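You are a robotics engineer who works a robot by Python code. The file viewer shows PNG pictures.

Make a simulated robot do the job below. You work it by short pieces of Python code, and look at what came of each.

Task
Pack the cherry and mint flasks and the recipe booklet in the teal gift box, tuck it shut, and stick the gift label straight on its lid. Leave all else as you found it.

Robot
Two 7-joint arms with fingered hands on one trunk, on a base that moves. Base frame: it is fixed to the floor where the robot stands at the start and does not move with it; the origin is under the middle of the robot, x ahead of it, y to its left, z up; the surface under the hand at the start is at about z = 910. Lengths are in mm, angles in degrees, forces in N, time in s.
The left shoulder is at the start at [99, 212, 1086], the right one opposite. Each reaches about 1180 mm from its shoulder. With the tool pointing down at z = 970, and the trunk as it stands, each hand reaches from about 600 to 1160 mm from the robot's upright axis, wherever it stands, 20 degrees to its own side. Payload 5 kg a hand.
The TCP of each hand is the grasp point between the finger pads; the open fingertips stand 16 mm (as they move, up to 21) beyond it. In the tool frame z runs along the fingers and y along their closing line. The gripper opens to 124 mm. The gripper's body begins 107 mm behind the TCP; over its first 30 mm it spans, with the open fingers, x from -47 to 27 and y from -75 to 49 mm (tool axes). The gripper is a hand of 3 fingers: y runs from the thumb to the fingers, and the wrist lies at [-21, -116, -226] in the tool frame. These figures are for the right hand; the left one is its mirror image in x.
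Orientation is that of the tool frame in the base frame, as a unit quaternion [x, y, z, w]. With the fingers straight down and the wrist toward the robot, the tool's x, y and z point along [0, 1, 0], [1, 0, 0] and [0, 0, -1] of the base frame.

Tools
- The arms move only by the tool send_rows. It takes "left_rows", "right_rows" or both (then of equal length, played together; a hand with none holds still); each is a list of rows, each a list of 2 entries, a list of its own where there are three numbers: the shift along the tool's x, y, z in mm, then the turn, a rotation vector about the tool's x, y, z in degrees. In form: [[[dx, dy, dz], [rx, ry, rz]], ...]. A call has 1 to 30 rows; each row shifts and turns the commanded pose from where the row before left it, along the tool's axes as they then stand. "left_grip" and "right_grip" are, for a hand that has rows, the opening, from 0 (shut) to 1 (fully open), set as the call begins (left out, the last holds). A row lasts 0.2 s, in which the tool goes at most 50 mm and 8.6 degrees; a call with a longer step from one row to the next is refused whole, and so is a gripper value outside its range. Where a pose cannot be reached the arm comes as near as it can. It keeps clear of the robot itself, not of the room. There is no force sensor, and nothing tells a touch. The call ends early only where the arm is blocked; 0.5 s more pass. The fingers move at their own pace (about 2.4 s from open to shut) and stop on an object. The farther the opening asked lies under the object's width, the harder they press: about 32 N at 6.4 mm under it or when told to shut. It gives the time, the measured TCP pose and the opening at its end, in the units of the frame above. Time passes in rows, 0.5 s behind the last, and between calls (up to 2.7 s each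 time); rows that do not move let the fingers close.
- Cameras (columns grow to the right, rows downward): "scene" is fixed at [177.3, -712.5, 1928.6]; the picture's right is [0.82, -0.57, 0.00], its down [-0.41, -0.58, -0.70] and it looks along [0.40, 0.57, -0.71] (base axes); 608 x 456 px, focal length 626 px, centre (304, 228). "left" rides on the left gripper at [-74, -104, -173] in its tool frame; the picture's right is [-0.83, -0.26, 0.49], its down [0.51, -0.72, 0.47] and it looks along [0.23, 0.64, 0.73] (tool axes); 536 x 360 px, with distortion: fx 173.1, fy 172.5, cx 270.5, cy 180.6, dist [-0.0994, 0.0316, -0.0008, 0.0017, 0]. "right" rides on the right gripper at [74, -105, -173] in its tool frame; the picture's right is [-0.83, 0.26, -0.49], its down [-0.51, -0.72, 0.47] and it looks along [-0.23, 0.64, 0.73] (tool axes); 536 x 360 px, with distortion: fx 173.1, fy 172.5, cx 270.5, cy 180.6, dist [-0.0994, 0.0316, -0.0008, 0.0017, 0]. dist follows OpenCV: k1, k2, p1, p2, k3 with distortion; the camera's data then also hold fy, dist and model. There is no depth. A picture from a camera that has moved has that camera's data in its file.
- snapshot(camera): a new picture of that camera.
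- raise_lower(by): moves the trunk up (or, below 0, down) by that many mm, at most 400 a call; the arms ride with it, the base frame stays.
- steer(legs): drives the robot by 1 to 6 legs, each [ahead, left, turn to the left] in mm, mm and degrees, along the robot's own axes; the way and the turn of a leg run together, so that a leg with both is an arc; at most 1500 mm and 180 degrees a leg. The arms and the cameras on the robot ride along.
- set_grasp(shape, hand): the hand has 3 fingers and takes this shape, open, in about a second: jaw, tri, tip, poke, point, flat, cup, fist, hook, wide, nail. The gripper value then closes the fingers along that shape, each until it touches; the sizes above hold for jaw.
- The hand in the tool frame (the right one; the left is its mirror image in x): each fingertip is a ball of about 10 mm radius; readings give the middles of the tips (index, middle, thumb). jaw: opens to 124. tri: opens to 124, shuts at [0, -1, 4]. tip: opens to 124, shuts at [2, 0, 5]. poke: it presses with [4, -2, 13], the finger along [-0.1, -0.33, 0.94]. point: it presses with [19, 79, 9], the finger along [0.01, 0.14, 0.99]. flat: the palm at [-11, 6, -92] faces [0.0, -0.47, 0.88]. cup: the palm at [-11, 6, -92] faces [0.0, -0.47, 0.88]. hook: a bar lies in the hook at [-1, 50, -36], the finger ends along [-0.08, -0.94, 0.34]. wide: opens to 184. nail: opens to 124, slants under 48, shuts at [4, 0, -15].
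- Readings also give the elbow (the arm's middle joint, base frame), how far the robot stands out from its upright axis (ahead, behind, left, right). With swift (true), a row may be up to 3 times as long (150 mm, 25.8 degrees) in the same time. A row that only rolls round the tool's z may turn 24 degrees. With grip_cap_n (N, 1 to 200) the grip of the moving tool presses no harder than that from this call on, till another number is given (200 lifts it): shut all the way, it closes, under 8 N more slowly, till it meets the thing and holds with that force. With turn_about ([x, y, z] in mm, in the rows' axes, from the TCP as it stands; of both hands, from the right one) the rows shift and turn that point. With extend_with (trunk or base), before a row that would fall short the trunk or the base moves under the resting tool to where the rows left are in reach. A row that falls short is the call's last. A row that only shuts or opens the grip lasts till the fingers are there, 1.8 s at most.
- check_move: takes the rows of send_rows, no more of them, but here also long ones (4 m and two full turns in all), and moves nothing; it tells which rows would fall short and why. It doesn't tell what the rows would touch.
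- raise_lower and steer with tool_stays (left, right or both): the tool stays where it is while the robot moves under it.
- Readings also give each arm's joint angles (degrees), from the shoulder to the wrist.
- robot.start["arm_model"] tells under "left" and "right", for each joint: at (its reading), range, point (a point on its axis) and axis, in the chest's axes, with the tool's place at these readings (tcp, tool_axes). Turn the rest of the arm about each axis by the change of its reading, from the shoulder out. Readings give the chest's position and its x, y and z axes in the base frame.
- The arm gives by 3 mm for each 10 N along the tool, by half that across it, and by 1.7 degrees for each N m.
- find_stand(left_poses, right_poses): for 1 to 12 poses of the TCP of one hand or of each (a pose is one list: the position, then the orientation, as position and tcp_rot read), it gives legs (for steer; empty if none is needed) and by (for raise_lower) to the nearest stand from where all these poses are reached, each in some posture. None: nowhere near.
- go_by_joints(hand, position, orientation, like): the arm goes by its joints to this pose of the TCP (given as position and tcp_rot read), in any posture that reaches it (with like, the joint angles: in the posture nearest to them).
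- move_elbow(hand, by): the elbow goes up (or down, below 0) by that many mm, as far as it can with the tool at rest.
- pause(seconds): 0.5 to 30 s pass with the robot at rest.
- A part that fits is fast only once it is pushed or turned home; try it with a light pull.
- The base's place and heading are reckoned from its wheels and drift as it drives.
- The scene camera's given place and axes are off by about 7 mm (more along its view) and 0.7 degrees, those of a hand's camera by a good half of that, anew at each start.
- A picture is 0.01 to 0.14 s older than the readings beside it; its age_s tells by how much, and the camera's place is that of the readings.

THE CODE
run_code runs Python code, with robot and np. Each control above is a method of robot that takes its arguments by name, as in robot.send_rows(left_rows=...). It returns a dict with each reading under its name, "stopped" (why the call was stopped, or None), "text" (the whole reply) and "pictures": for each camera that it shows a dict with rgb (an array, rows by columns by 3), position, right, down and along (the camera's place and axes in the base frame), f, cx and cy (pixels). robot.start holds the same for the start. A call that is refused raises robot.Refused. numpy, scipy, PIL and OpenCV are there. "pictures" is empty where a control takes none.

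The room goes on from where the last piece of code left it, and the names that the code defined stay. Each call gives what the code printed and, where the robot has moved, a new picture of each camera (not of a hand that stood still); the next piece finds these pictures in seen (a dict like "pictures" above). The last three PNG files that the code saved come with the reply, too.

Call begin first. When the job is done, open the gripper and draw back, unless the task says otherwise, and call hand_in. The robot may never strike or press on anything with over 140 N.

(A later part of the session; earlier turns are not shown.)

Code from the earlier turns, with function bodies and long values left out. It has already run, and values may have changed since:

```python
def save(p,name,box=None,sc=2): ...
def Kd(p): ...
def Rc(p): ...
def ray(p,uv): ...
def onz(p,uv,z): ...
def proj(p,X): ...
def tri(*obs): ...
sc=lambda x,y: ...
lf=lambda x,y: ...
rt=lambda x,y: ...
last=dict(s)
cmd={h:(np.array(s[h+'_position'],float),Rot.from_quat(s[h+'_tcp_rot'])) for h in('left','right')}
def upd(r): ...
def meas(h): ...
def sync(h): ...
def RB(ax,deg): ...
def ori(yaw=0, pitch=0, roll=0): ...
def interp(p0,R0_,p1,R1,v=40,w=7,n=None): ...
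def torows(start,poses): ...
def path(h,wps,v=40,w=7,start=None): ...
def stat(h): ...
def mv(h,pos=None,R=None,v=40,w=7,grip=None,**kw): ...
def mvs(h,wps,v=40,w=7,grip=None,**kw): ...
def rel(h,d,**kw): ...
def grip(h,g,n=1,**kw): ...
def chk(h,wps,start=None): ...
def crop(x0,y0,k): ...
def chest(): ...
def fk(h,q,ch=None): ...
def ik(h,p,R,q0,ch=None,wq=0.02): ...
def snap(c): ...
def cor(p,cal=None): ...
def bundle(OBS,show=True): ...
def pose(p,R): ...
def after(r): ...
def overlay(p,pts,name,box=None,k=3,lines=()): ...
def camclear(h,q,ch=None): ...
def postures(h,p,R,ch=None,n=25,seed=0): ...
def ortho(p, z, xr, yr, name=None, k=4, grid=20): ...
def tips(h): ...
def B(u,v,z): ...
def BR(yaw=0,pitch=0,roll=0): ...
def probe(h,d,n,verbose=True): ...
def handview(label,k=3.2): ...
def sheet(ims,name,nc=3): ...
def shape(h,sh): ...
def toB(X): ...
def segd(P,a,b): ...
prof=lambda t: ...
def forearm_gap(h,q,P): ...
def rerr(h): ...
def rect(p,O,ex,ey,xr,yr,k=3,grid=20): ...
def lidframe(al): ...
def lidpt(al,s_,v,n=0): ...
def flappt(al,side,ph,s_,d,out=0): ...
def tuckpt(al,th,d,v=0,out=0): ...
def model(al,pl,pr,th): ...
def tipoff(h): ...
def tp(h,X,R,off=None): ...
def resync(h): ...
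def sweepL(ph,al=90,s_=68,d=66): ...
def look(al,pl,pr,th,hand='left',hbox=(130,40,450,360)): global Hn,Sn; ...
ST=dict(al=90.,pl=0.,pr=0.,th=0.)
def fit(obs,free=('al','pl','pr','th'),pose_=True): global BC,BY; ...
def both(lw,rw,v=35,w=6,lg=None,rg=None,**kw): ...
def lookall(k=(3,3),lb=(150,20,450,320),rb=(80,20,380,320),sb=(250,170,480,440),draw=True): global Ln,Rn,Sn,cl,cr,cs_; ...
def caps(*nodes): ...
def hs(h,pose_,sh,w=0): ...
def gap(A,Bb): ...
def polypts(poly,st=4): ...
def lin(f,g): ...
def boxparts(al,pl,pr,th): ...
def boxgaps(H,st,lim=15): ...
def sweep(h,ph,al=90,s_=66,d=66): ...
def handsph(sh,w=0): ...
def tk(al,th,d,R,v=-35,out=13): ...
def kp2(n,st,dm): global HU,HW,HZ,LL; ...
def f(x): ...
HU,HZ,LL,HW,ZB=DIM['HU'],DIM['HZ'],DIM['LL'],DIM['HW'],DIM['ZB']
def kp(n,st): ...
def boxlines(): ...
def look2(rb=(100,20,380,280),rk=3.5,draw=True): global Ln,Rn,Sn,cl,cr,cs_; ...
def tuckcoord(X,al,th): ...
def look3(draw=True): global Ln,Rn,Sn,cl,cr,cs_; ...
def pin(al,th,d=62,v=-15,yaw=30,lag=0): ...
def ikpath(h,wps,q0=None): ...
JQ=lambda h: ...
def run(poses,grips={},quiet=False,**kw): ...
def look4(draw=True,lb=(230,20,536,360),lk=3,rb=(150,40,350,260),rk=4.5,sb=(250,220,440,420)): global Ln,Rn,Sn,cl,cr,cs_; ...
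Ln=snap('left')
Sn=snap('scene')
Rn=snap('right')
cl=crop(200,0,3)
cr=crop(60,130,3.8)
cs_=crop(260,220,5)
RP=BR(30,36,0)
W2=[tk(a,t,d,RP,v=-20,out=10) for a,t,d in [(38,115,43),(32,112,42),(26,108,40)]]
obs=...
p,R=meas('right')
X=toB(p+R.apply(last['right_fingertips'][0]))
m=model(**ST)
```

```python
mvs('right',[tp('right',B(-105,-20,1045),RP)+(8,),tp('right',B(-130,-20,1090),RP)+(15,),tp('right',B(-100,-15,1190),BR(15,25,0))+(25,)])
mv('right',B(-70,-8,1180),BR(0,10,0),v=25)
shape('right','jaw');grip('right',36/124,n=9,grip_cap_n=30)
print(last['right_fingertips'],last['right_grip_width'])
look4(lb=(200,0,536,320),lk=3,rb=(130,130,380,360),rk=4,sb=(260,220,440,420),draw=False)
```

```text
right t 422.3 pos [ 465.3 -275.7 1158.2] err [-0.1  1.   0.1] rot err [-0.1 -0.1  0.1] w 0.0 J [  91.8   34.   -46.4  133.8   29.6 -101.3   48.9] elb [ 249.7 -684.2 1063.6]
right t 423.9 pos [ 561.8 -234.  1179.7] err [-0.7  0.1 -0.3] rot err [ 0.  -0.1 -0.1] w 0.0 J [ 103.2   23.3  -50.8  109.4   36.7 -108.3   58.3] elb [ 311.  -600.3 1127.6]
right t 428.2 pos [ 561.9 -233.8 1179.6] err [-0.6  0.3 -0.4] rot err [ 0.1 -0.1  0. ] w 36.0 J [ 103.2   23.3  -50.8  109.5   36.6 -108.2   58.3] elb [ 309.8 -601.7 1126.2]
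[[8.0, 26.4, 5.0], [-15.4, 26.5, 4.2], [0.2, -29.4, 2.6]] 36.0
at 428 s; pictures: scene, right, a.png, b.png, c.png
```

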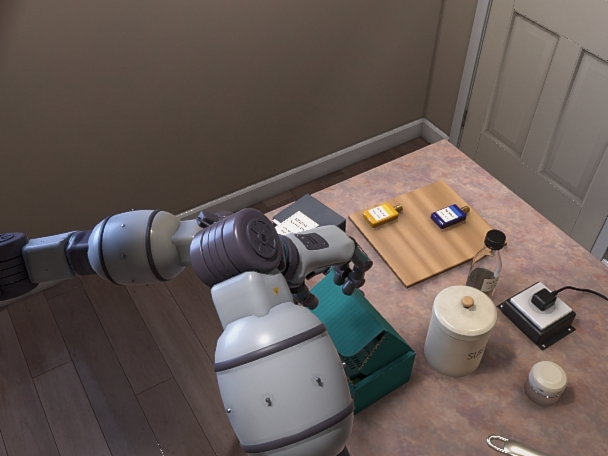

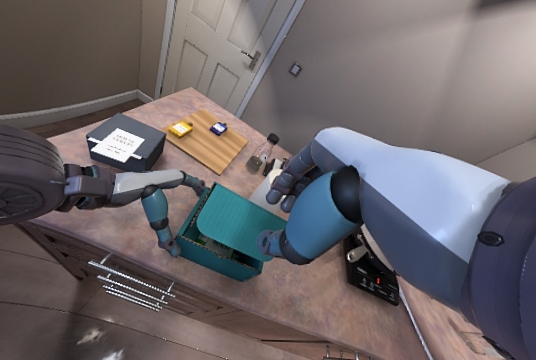

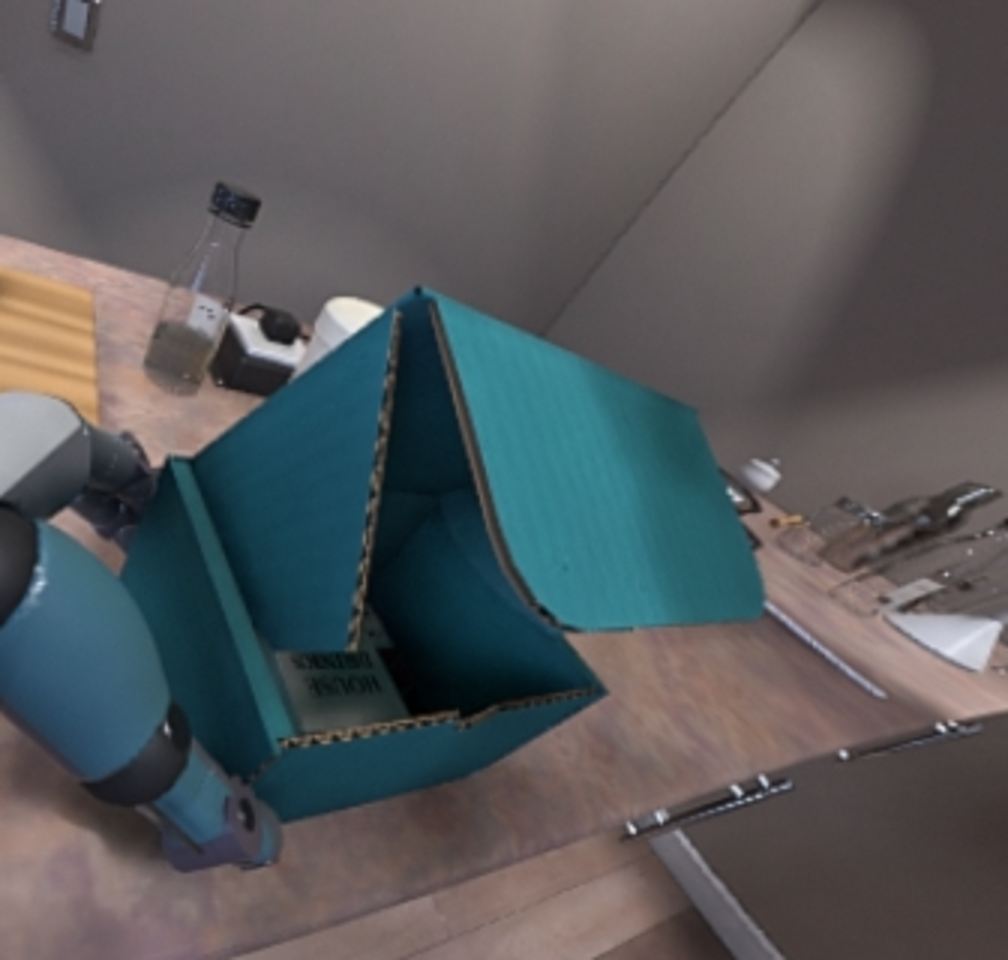

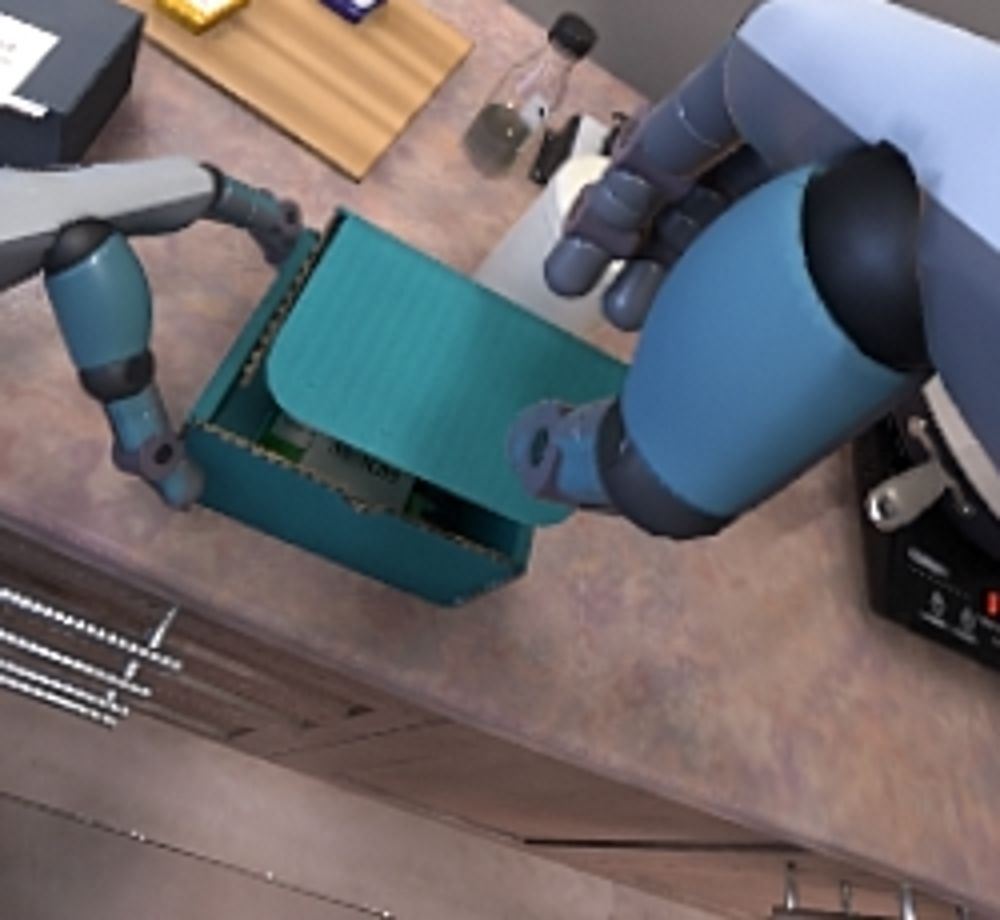

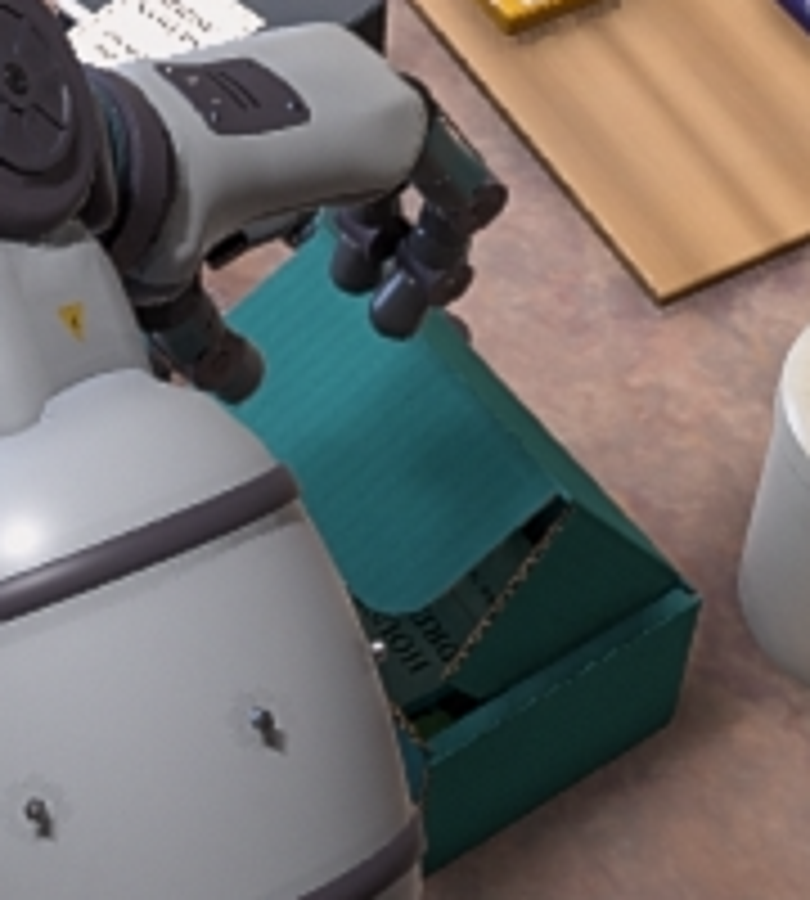

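```python
ST.update(al=58,th=85)
fit([(Ln,'lidL',cl(418,287)),(Ln,'lidR',cl(697,410)),(Ln,'tL',cl(535,600)),(Ln,'tR',cl(763,606)),(Sn,'lidR',cs_(570,497)),(Sn,'tR',cs_(408,610)),(Rn,'lidL',cr(339,208)),(Rn,'tL',cr(274,400))],('al','th'),pose_=False)
FT=np.array([-3.7,26.5,4.6]);TT=np.array([0.2,-29.4,2.6]);DD=np.linalg.norm((FT-TT)[1:]);a0=np.degrees(np.arctan2(FT[2]-TT[2],FT[1]-TT[1]))
from scipy.optimize import brentq
def cg(al,th,dt=40,v=-8,out=10.5,ol=11.5):
    T=tuckpt(al,th,dt,v,out)
    f=lambda s:np.linalg.norm(lidpt(al,LL-s,v,-ol*SG)-T)-DD
    s=brentq(f,-10,70);F=lidpt(al,LL-s,v,-ol*SG)
    pitch=np.degrees(np.arctan2(F[2]-T[2],F[0]-T[0]))+a0
    R=BR(0,pitch,0);return (B(*T)-R.apply(TT),R),s,pitch,T,F
SG=1 if lidpt(0,50,0,1)[2]<lidpt(0,50,0,0)[2] else -1
def fl(al,s,pitch,v=-8,ol=11.5):
    R=BR(0,pitch,0);F=lidpt(al,LL-s,v,-ol*SG);P=(B(*F)-R.apply(FT),R);return P,s,pitch,toB(P[0]+R.apply(TT)),F
cp=[(57,86,38),(52,96,38),(48,106,38),(44.5,114,38),(40,115,38),(34,113,37),(28,110,36),(23,106,34)]
CG=[cg(*c) for c in cp]
CG2=[fl(20,17,18),fl(14,15,8),fl(7,14,4),fl(0,14,4)]
q=JQ('right')
for c,x in zip(cp+[(20,104),(14,100),(7,95),(0,90)],CG+CG2):
    q,e,er=ik('right',x[0][0],x[0][1],q);H=hs('right',x[0],'jaw',36)
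    print(c,round(x[1],1),round(x[2],1),x[3].round(),x[4].round(),q.round(),round(e,1),boxgaps(H,dict(al=c[0],th=c[1],pl=91,pr=91),8),gap(H,hs('left',meas('left'),'wide',135)))
```

```text
box [ 632.7 -228.3    0. ] -1.8 {'al': np.float64(57.8), 'pl': np.float64(91.4), 'pr': np.float64(90.8), 'th': np.float64(84.2)} res [1.1 1.9 1.5 2.7 0.8 1.4 1.8 5.7]
(57, 86, 38) 14.4 5.5 [ -43.   -8. 1098.] [  13.   -8. 1101.] [  99.   23.  -53.  100.   36. -100.   55.] 0.0 [(1, 'middle', 'lid'), (-2, 'thumb', 'tuck')] (140, 'body', 'body')
(52, 96, 38) 17.8 14.3 [ -48.   -8. 1082.] [   7.   -8. 1093.] [ 97.  25. -55. 107.  27. -96.  58.] 0.0 [(1, 'middle', 'lid'), (-2, 'thumb', 'tuck')] (124, 'body', 'body')
(48, 106, 38) 23.5 19.6 [ -49.   -8. 1068.] [   4.   -8. 1085.] [ 95.  27. -57. 110.  22. -94.  60.] 0.0 [(1, 'middle', 'lid'), (-2, 'thumb', 'tuck')] (114, 'body', 'body')
(44.5, 114, 38) 29.9 22.0 [ -49.   -8. 1058.] [   4.   -8. 1077.] [ 93.  27. -58. 111.  18. -92.  61.] 0.0 [(1, 'middle', 'lid'), (-2, 'thumb', 'tuck')] (107, 'body', 'body')
(40, 115, 38) 30.9 26.3 [ -52.   -8. 1048.] [  -1.   -8. 1071.] [ 92.  28. -60. 114.  13. -90.  63.] 0.0 [(2, 'middle', 'lid'), (-2, 'thumb', 'tuck')] (106, 'body', 'body')
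(34, 113, 37) 30.5 30.7 [ -57.   -8. 1038.] [  -8.   -8. 1065.] [ 90.  29. -61. 116.   7. -89.  65.] 0.0 [(2, 'middle', 'lid'), (-2, 'thumb', 'tuck')] (100, 'thumb', 'thumb')
(28, 110, 36) 29.6 35.0 [ -62.   -8. 1027.] [ -15.   -8. 1057.] [ 88.  30. -63. 118.   1. -87.  68.] 0.0 [(1, 'middle', 'lid'), (-2, 'thumb', 'tuck')] (92, 'thumb', 'thumb')
(23, 106, 34) 29.5 36.4 [ -66.   -8. 1019.] [ -19.   -8. 1050.] [ 87.  31. -64. 119.  -1. -87.  69.] 0.0 [(1, 'middle', 'lid'), (-2, 'thumb', 'tuck'), (3, 'thumb', 'front')] (86, 'thumb', 'thumb')
(20, 104) 17 18 [ -87.   -4. 1035.] [ -34.   -8. 1050.] [ 91.  27. -58. 115.  20. -97.  63.] 0.0 [(1, 'index', 'lid')] (93, 'thumb', 'thumb')
(14, 100) 15 8 [ -96.   -4. 1034.] [ -40.   -8. 1040.] [  92.   25.  -55.  111.   30. -101.   60.] 0.0 [(0, 'index', 'lid')] (93, 'thumb', 'thumb')
(7, 95) 14 4 [-101.   -4. 1026.] [ -45.   -8. 1027.] [  92.   25.  -54.  109.   33. -102.   60.] 0.0 [(0, 'index', 'lid')] (88, 'index', 'thumb')
(0, 90) 14 4 [-103.   -4. 1012.] [ -47.   -8. 1014.] [  91.   25.  -55.  110.   32. -101.   60.] 0.0 [(0, 'index', 'lid')] (79, 'index', 'thumb')
at 428 s; pictures: none, as the robot has not moved
```

```python
P0=CG[0][0]
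mvs('right',[(P0[0]+[0,0,35],P0[1],20),(P0[0]+[0,0,8],P0[1],10)])
r=mvs('right',[x[0]+(6,) for x in CG[:4]],w=4)
ST.update(al=44.5,th=114)
look4(lb=(240,90,480,300),lk=4,rb=(150,130,350,330),rk=4.5,sb=(260,240,430,420))
```

```text
right t 430.0 pos [ 618.8 -236.1 1110. ] err [ 0.1  0.  -0.9] rot err [-0.2 -0.2  0.1] w 36.0 J [  99.4   22.5  -52.7  100.3   35.5 -100.7   54.5] elb [ 306.1 -594.1 1098.9]
right t 432.3 pos [ 608.8 -236.1 1070.6] err [-1.4 -0.3 -0.6] rot err [-0.2 -0.  -0.3] w 35.9 J [ 93.1  27.3 -58.2 111.5  18.2 -92.4  61.5] elb [ 277.5 -629.1 1058.6]
at 432 s; pictures: scene, right, a.png, b.png, c.png
```

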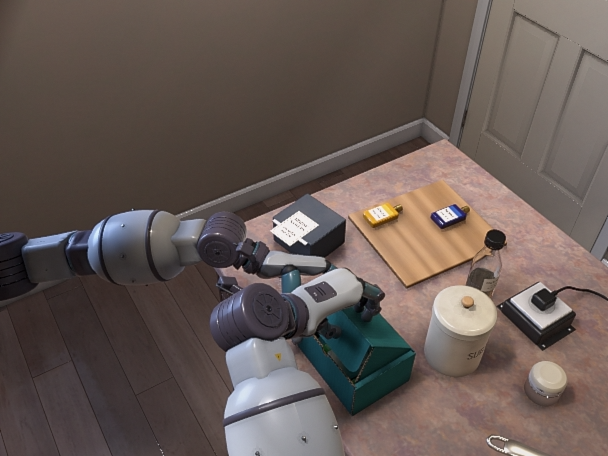

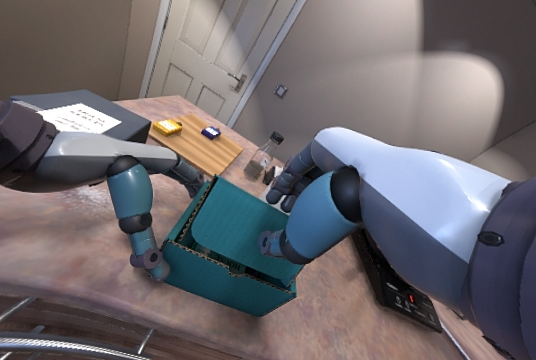

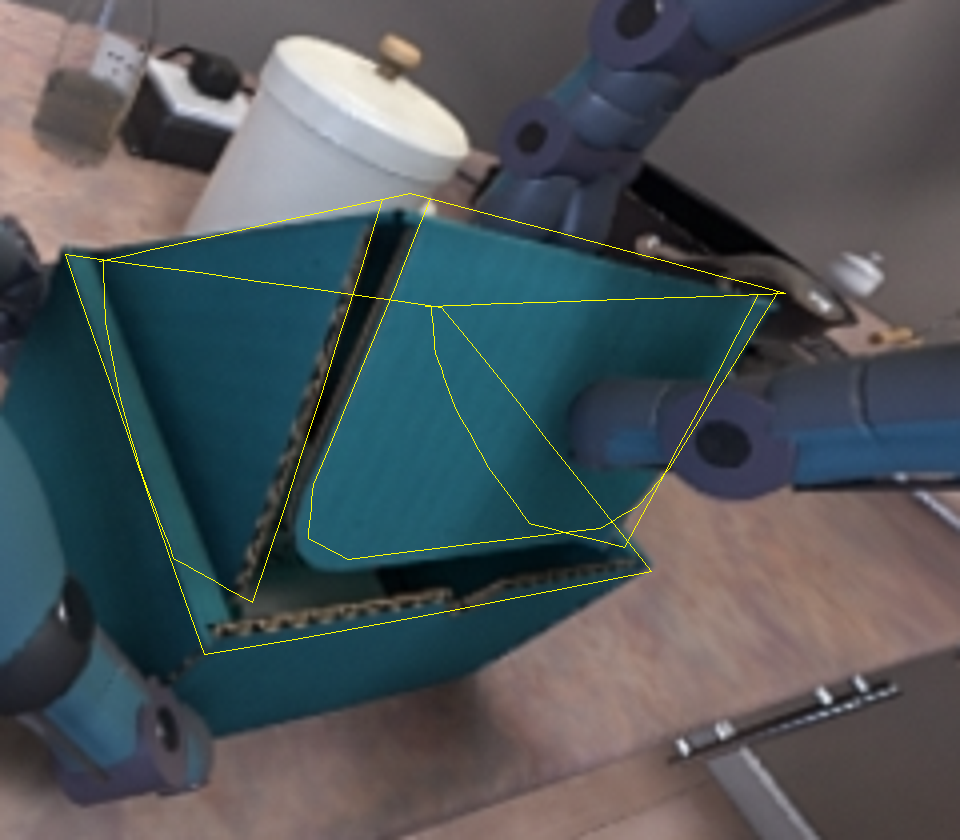

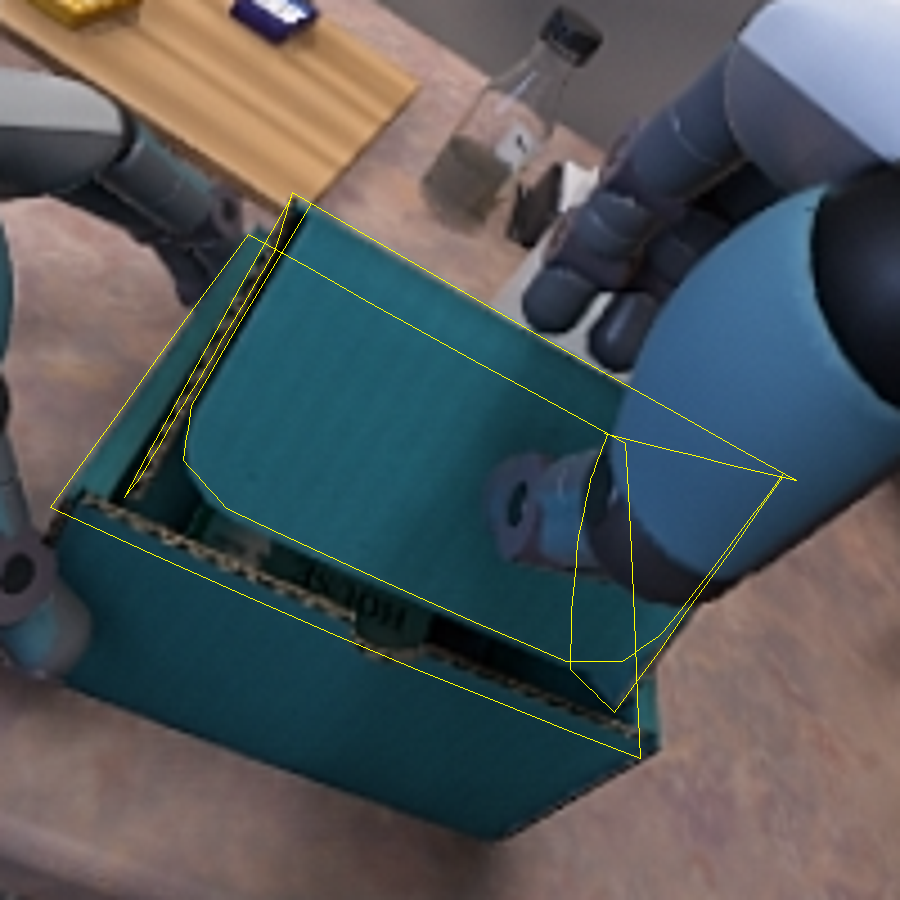

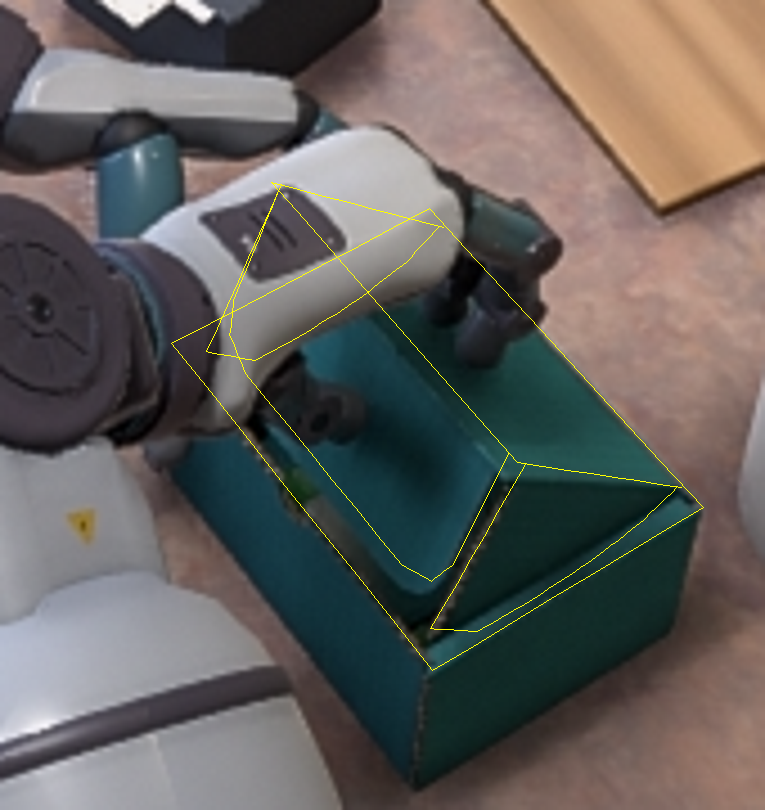

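```python
r=mvs('right',[x[0]+(5,) for x in CG[4:7]],w=4)
ST.update(al=27,th=108)
look4(lb=(240,90,480,300),lk=4,rb=(150,130,350,330),rk=4.5,sb=(260,240,430,420))
```

```text
right t 434.4 pos [ 591.4 -236.  1045.6] err [-1.7 -0.7 -0.1] rot err [-0.   0.4  0. ] w 34.6 J [ 88.3  30.5 -63.5 118.1   1.6 -87.4  67.7] elb [ 252.  -650.5 1025.1]
at 434 s; pictures: scene, right, a.png, b.png, c.png
```

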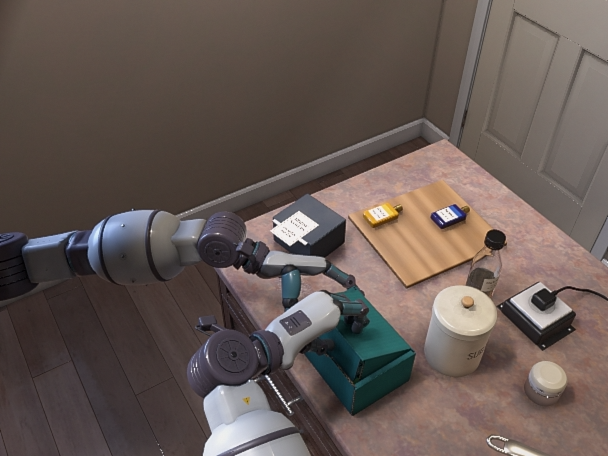

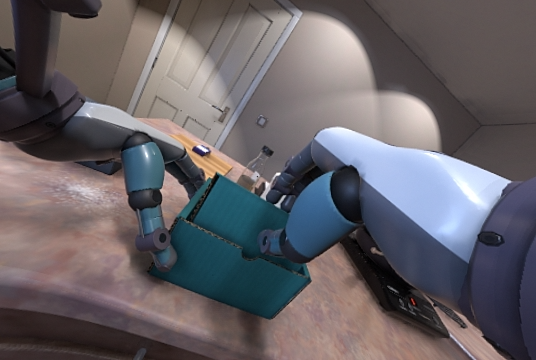

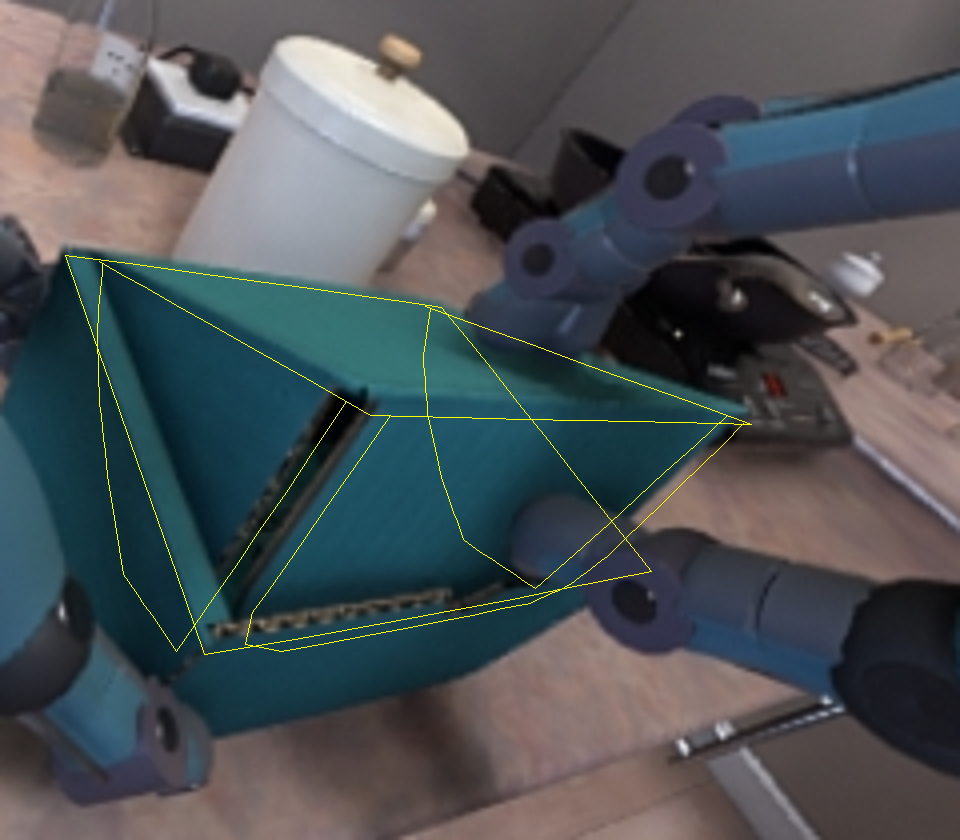

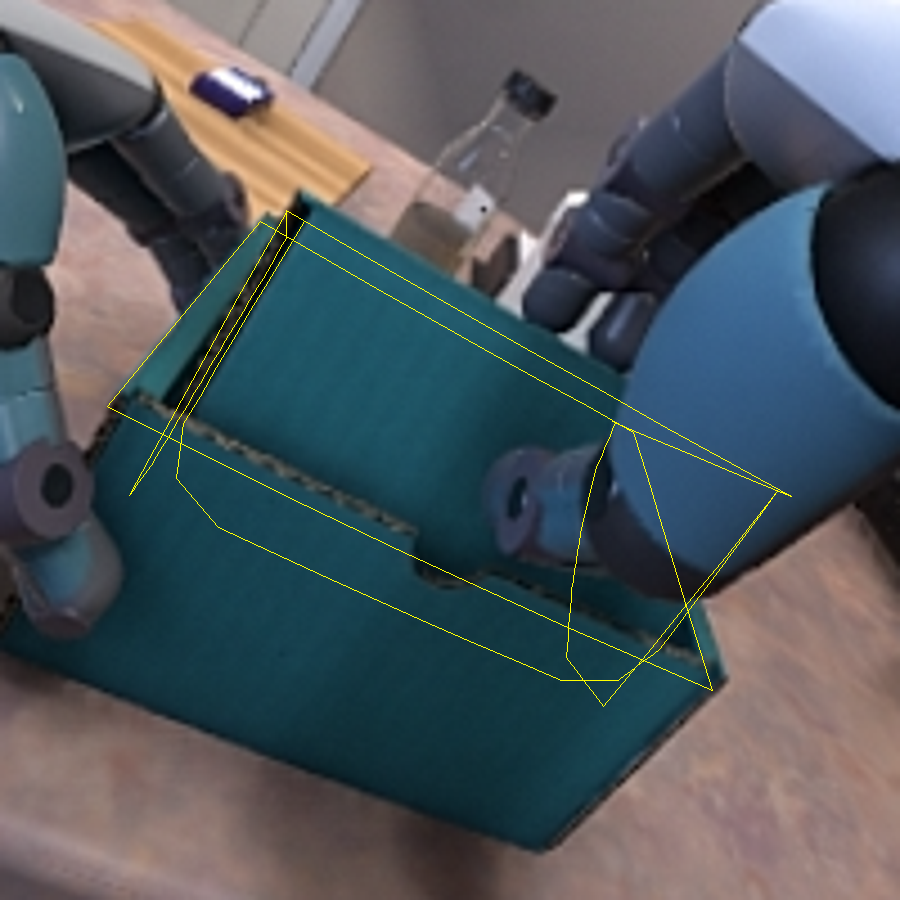

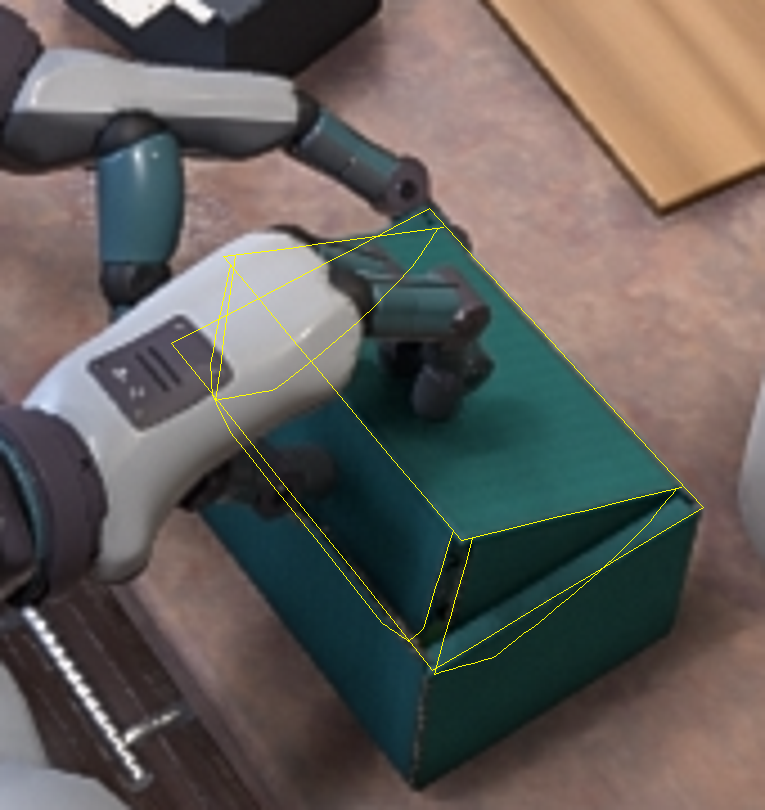

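```python
S2=[fl(26,27,24),fl(23,24,14),fl(17,22,8),fl(9,21,6)]
print([ (x[3].round(),x[4].round()) for x in S2])
r=mvs('right',[x[0]+(5,) for x in S2],w=4)
print(last['right_fingertips'])
ST.update(al=9,th=97)
look4(lb=(240,90,480,300),lk=4,rb=(150,130,350,330),rk=4.5,sb=(260,240,430,420))
```

```text
[(array([ -71.,   -4., 1035.]), array([ -19.,   -8., 1056.])), (array([ -79.,   -4., 1041.]), array([ -25.,   -8., 1052.])), (array([ -87.,   -4., 1038.]), array([ -31.,   -8., 1043.])), (array([ -93.,   -4., 1026.]), array([ -37.,   -8., 1030.]))]
right t 437.1 pos [ 567.1 -231.1 1031.6] err [-1.7 -0.4 -0.3] rot err [-0.1 -0.1 -0.2] w 36.9 J [  92.4   25.4  -55.7  109.4   31.3 -100.5   60.4] elb [ 281.  -614.6 1049.4]
[[9.0, 26.3, 3.8], [-15.0, 26.6, 4.4], [0.0, -29.5, 3.2]]
at 437 s; pictures: scene, right, a.png, b.png, c.png
```

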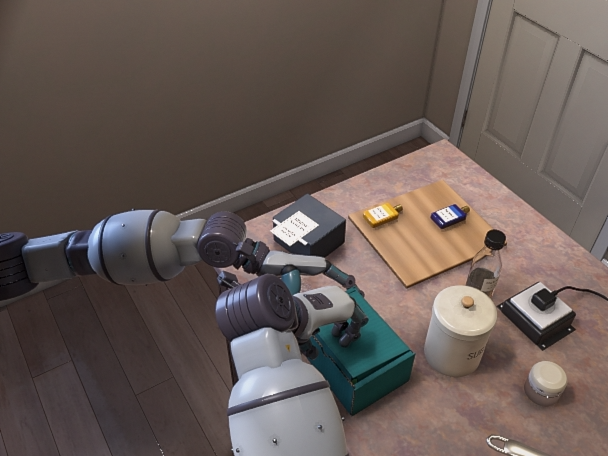

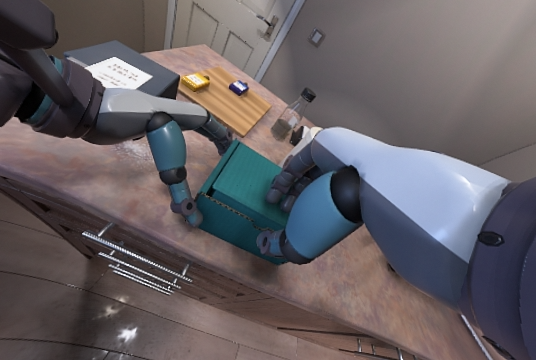

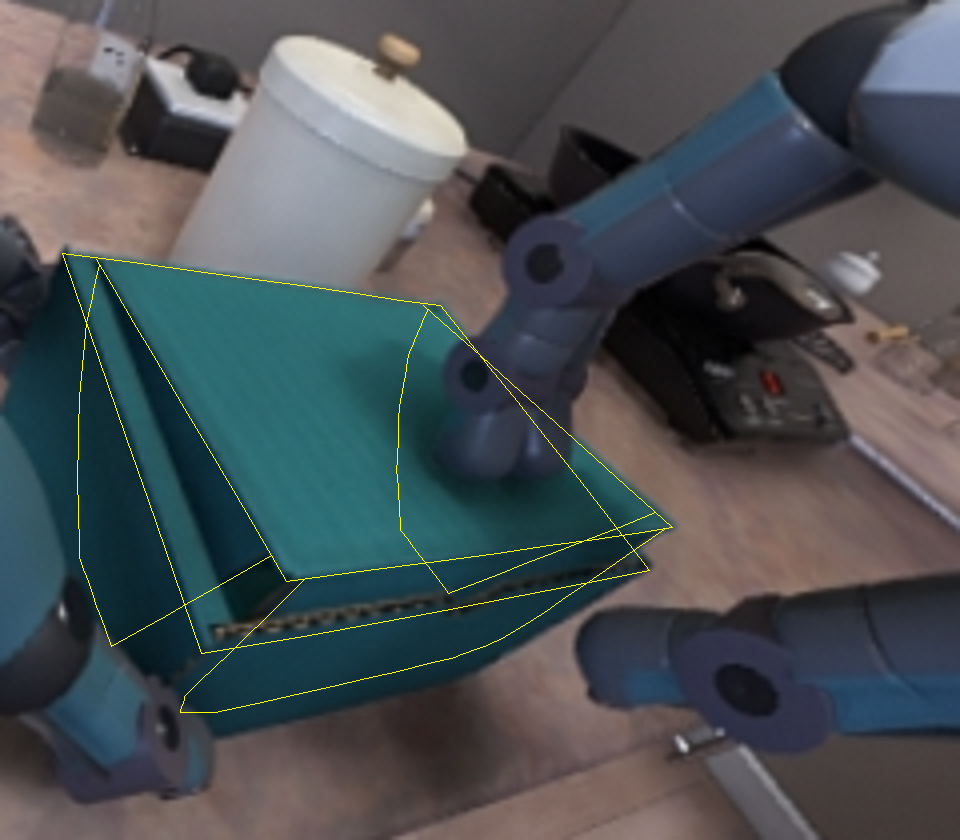

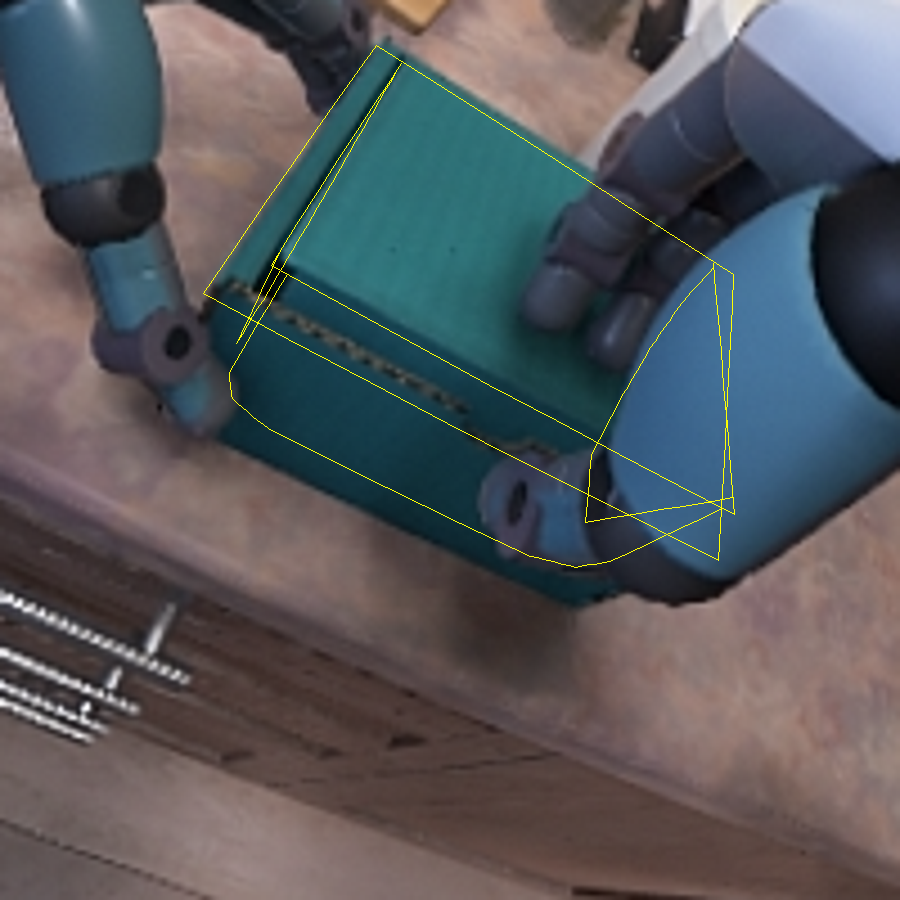

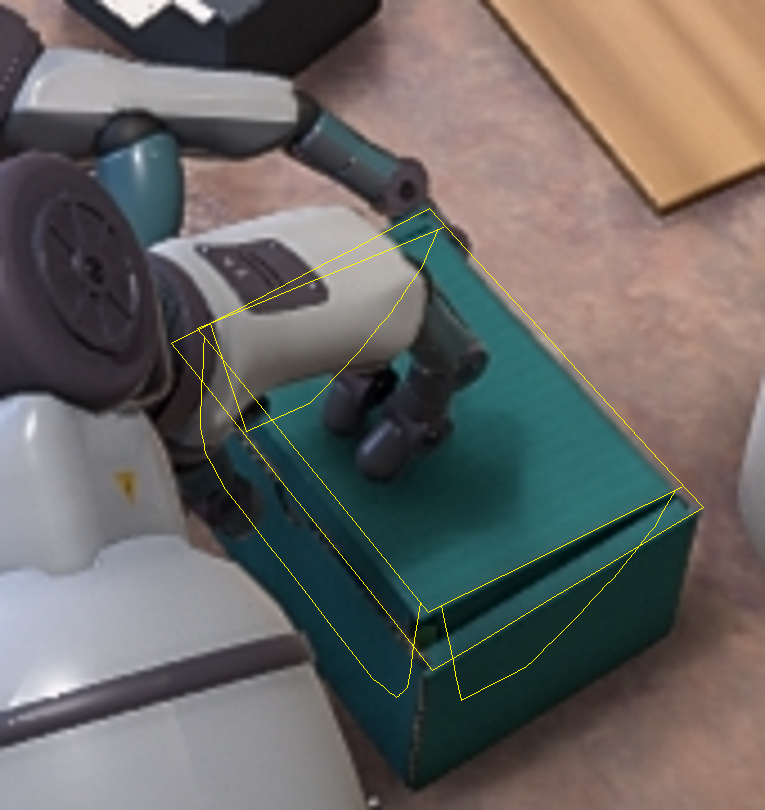

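```python
def press(h,step,n,lim=3.5,dx=(0,0)):
    for i in range(n):
        p,R=cmd[h];run({h:[(p+np.array([dx[0],dx[1],-step]),R)]},quiet=True)
        e=meas(h)[0]-cmd[h][0];print(i,round(cmd[h][0][2],1),e.round(1),np.round(last[h+'_fingertips'][0],1))
        if e[2]>lim: break
ims=[]
press('right',3,4,dx=(-0.3,0))
ims.append(snap('left'))
press('right',2,5)
ST.update(al=0,th=90)
look4(lb=(240,130,440,300),lk=5,rb=(170,120,330,280),rk=5.5,sb=(270,260,430,420))
```

```text
0 1028.9 [-1.4 -0.6  1.3] [ 9.  26.3  3.8]
1 1025.9 [-0.8 -0.6  1.8] [ 9.  26.3  3.8]
2 1022.9 [-0.6 -1.6  0.8] [ 9.  26.3  3.8]
3 1019.9 [-0.4  0.5  2.4] [ 9.  26.3  3.8]
0 1017.9 [-0.7 -1.7 -0.1] [ 9.  26.3  3.8]
1 1015.9 [-2.8 -0.6  0.7] [ 9.  26.3  3.8]
2 1013.9 [-1.9 -0.5  1. ] [ 9.4 26.9  5.4]
3 1011.9 [-1.4 -0.  -0.2] [ 7.9 27.3  4.9]
4 1009.9 [-1.  -1.2 -0.5] [ 9.6 28.4  4.3]
at 443 s; pictures: scene, right, a.png, b.png, c.png
```

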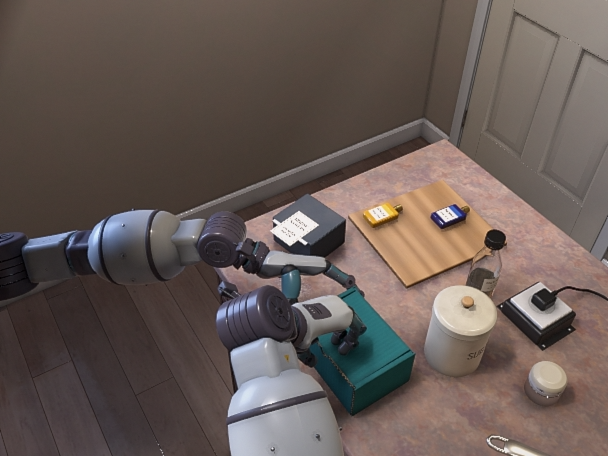

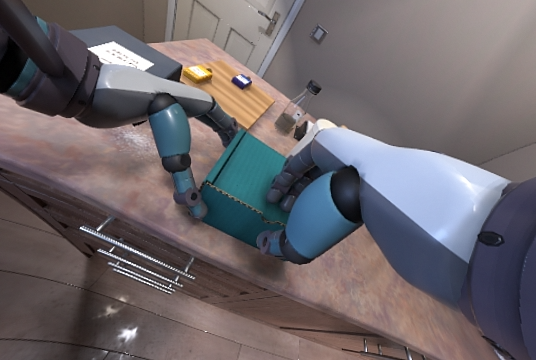

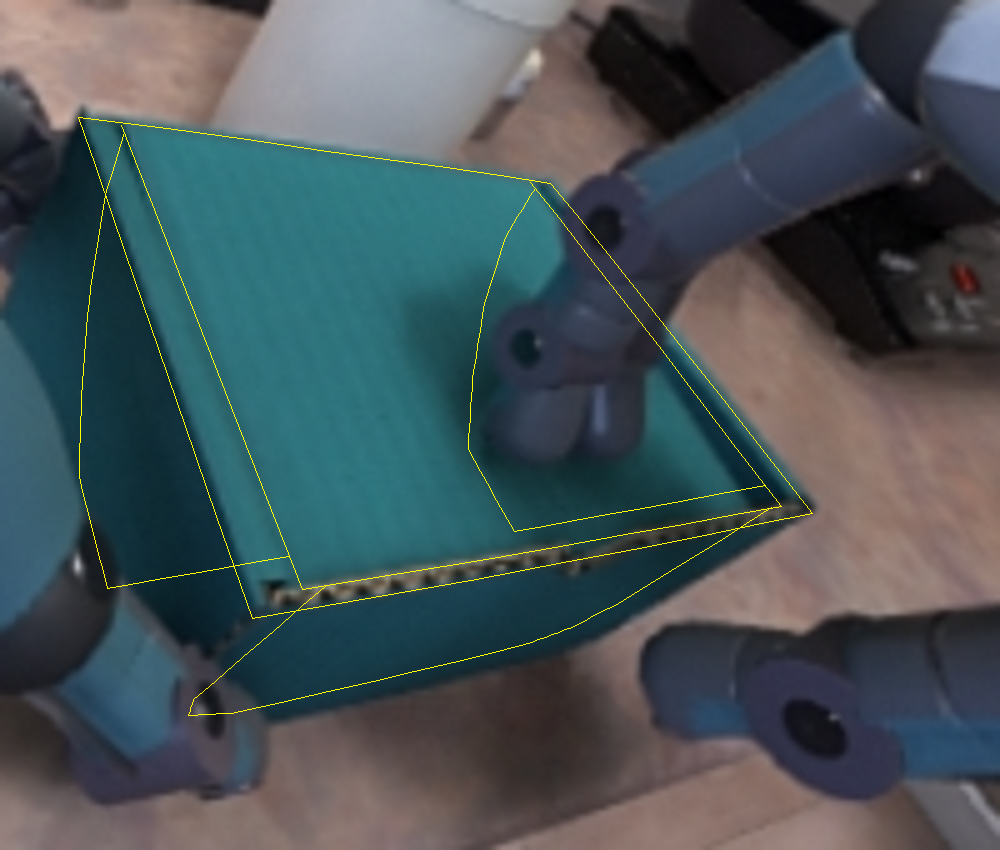

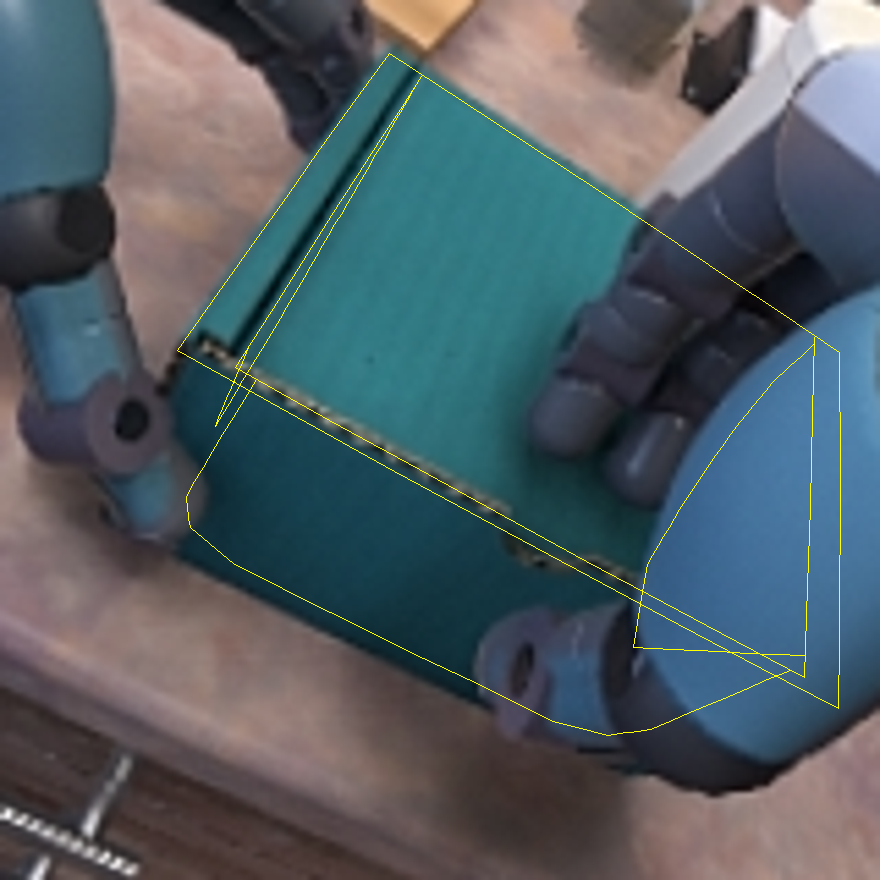

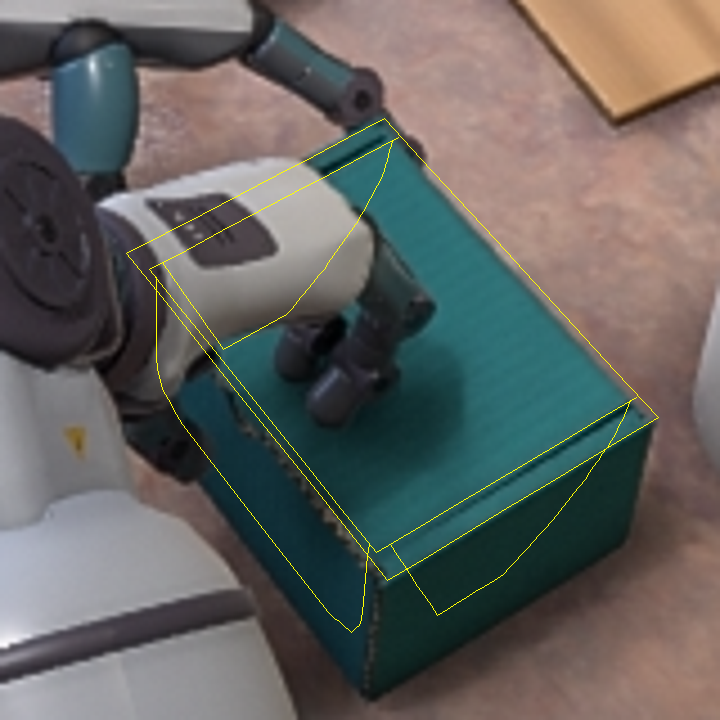

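```python
rel('right',[0,0,12],v=3)
rel('right',[-10,0,40],v=15)
mv('right',B(-150,-60,1110),BR(15,25,0),v=25)
r=robot.pause(seconds=3);upd(r)
look4(lb=(240,130,440,300),lk=5,rb=(130,140,330,320),rk=5,sb=(270,260,430,420),draw=False)
```

```text
right t 444.0 pos [ 565.6 -231.7 1021.4] err [-2.  -1.  -0.5] rot err [-0.1  0.2 -0.2] w 35.4 J [ 92.1  25.8 -56.5 109.7  31.  -99.8  61.1] elb [ 276.6 -618.3 1045.2]
right t 445.0 pos [ 557.5 -231.7 1062.1] err [-0.1 -1.   0.2] rot err [ 0.   0.2 -0.2] w 35.4 J [  94.4   25.1  -54.4  110.9   33.2 -103.6   60.6] elb [ 286.6 -614.1 1062.4]
right t 446.6 pos [ 481.5 -281.9 1108.4] err [ 0.6  1.8 -1.6] rot err [-0.2 -0.2 -0.1] w 35.5 J [ 91.3  39.2 -53.6 133.1  26.9 -93.3  53.4] elb [ 227.  -715.3 1067.1]
at 450 s; pictures: scene, right, a.png, b.png, c.png
```

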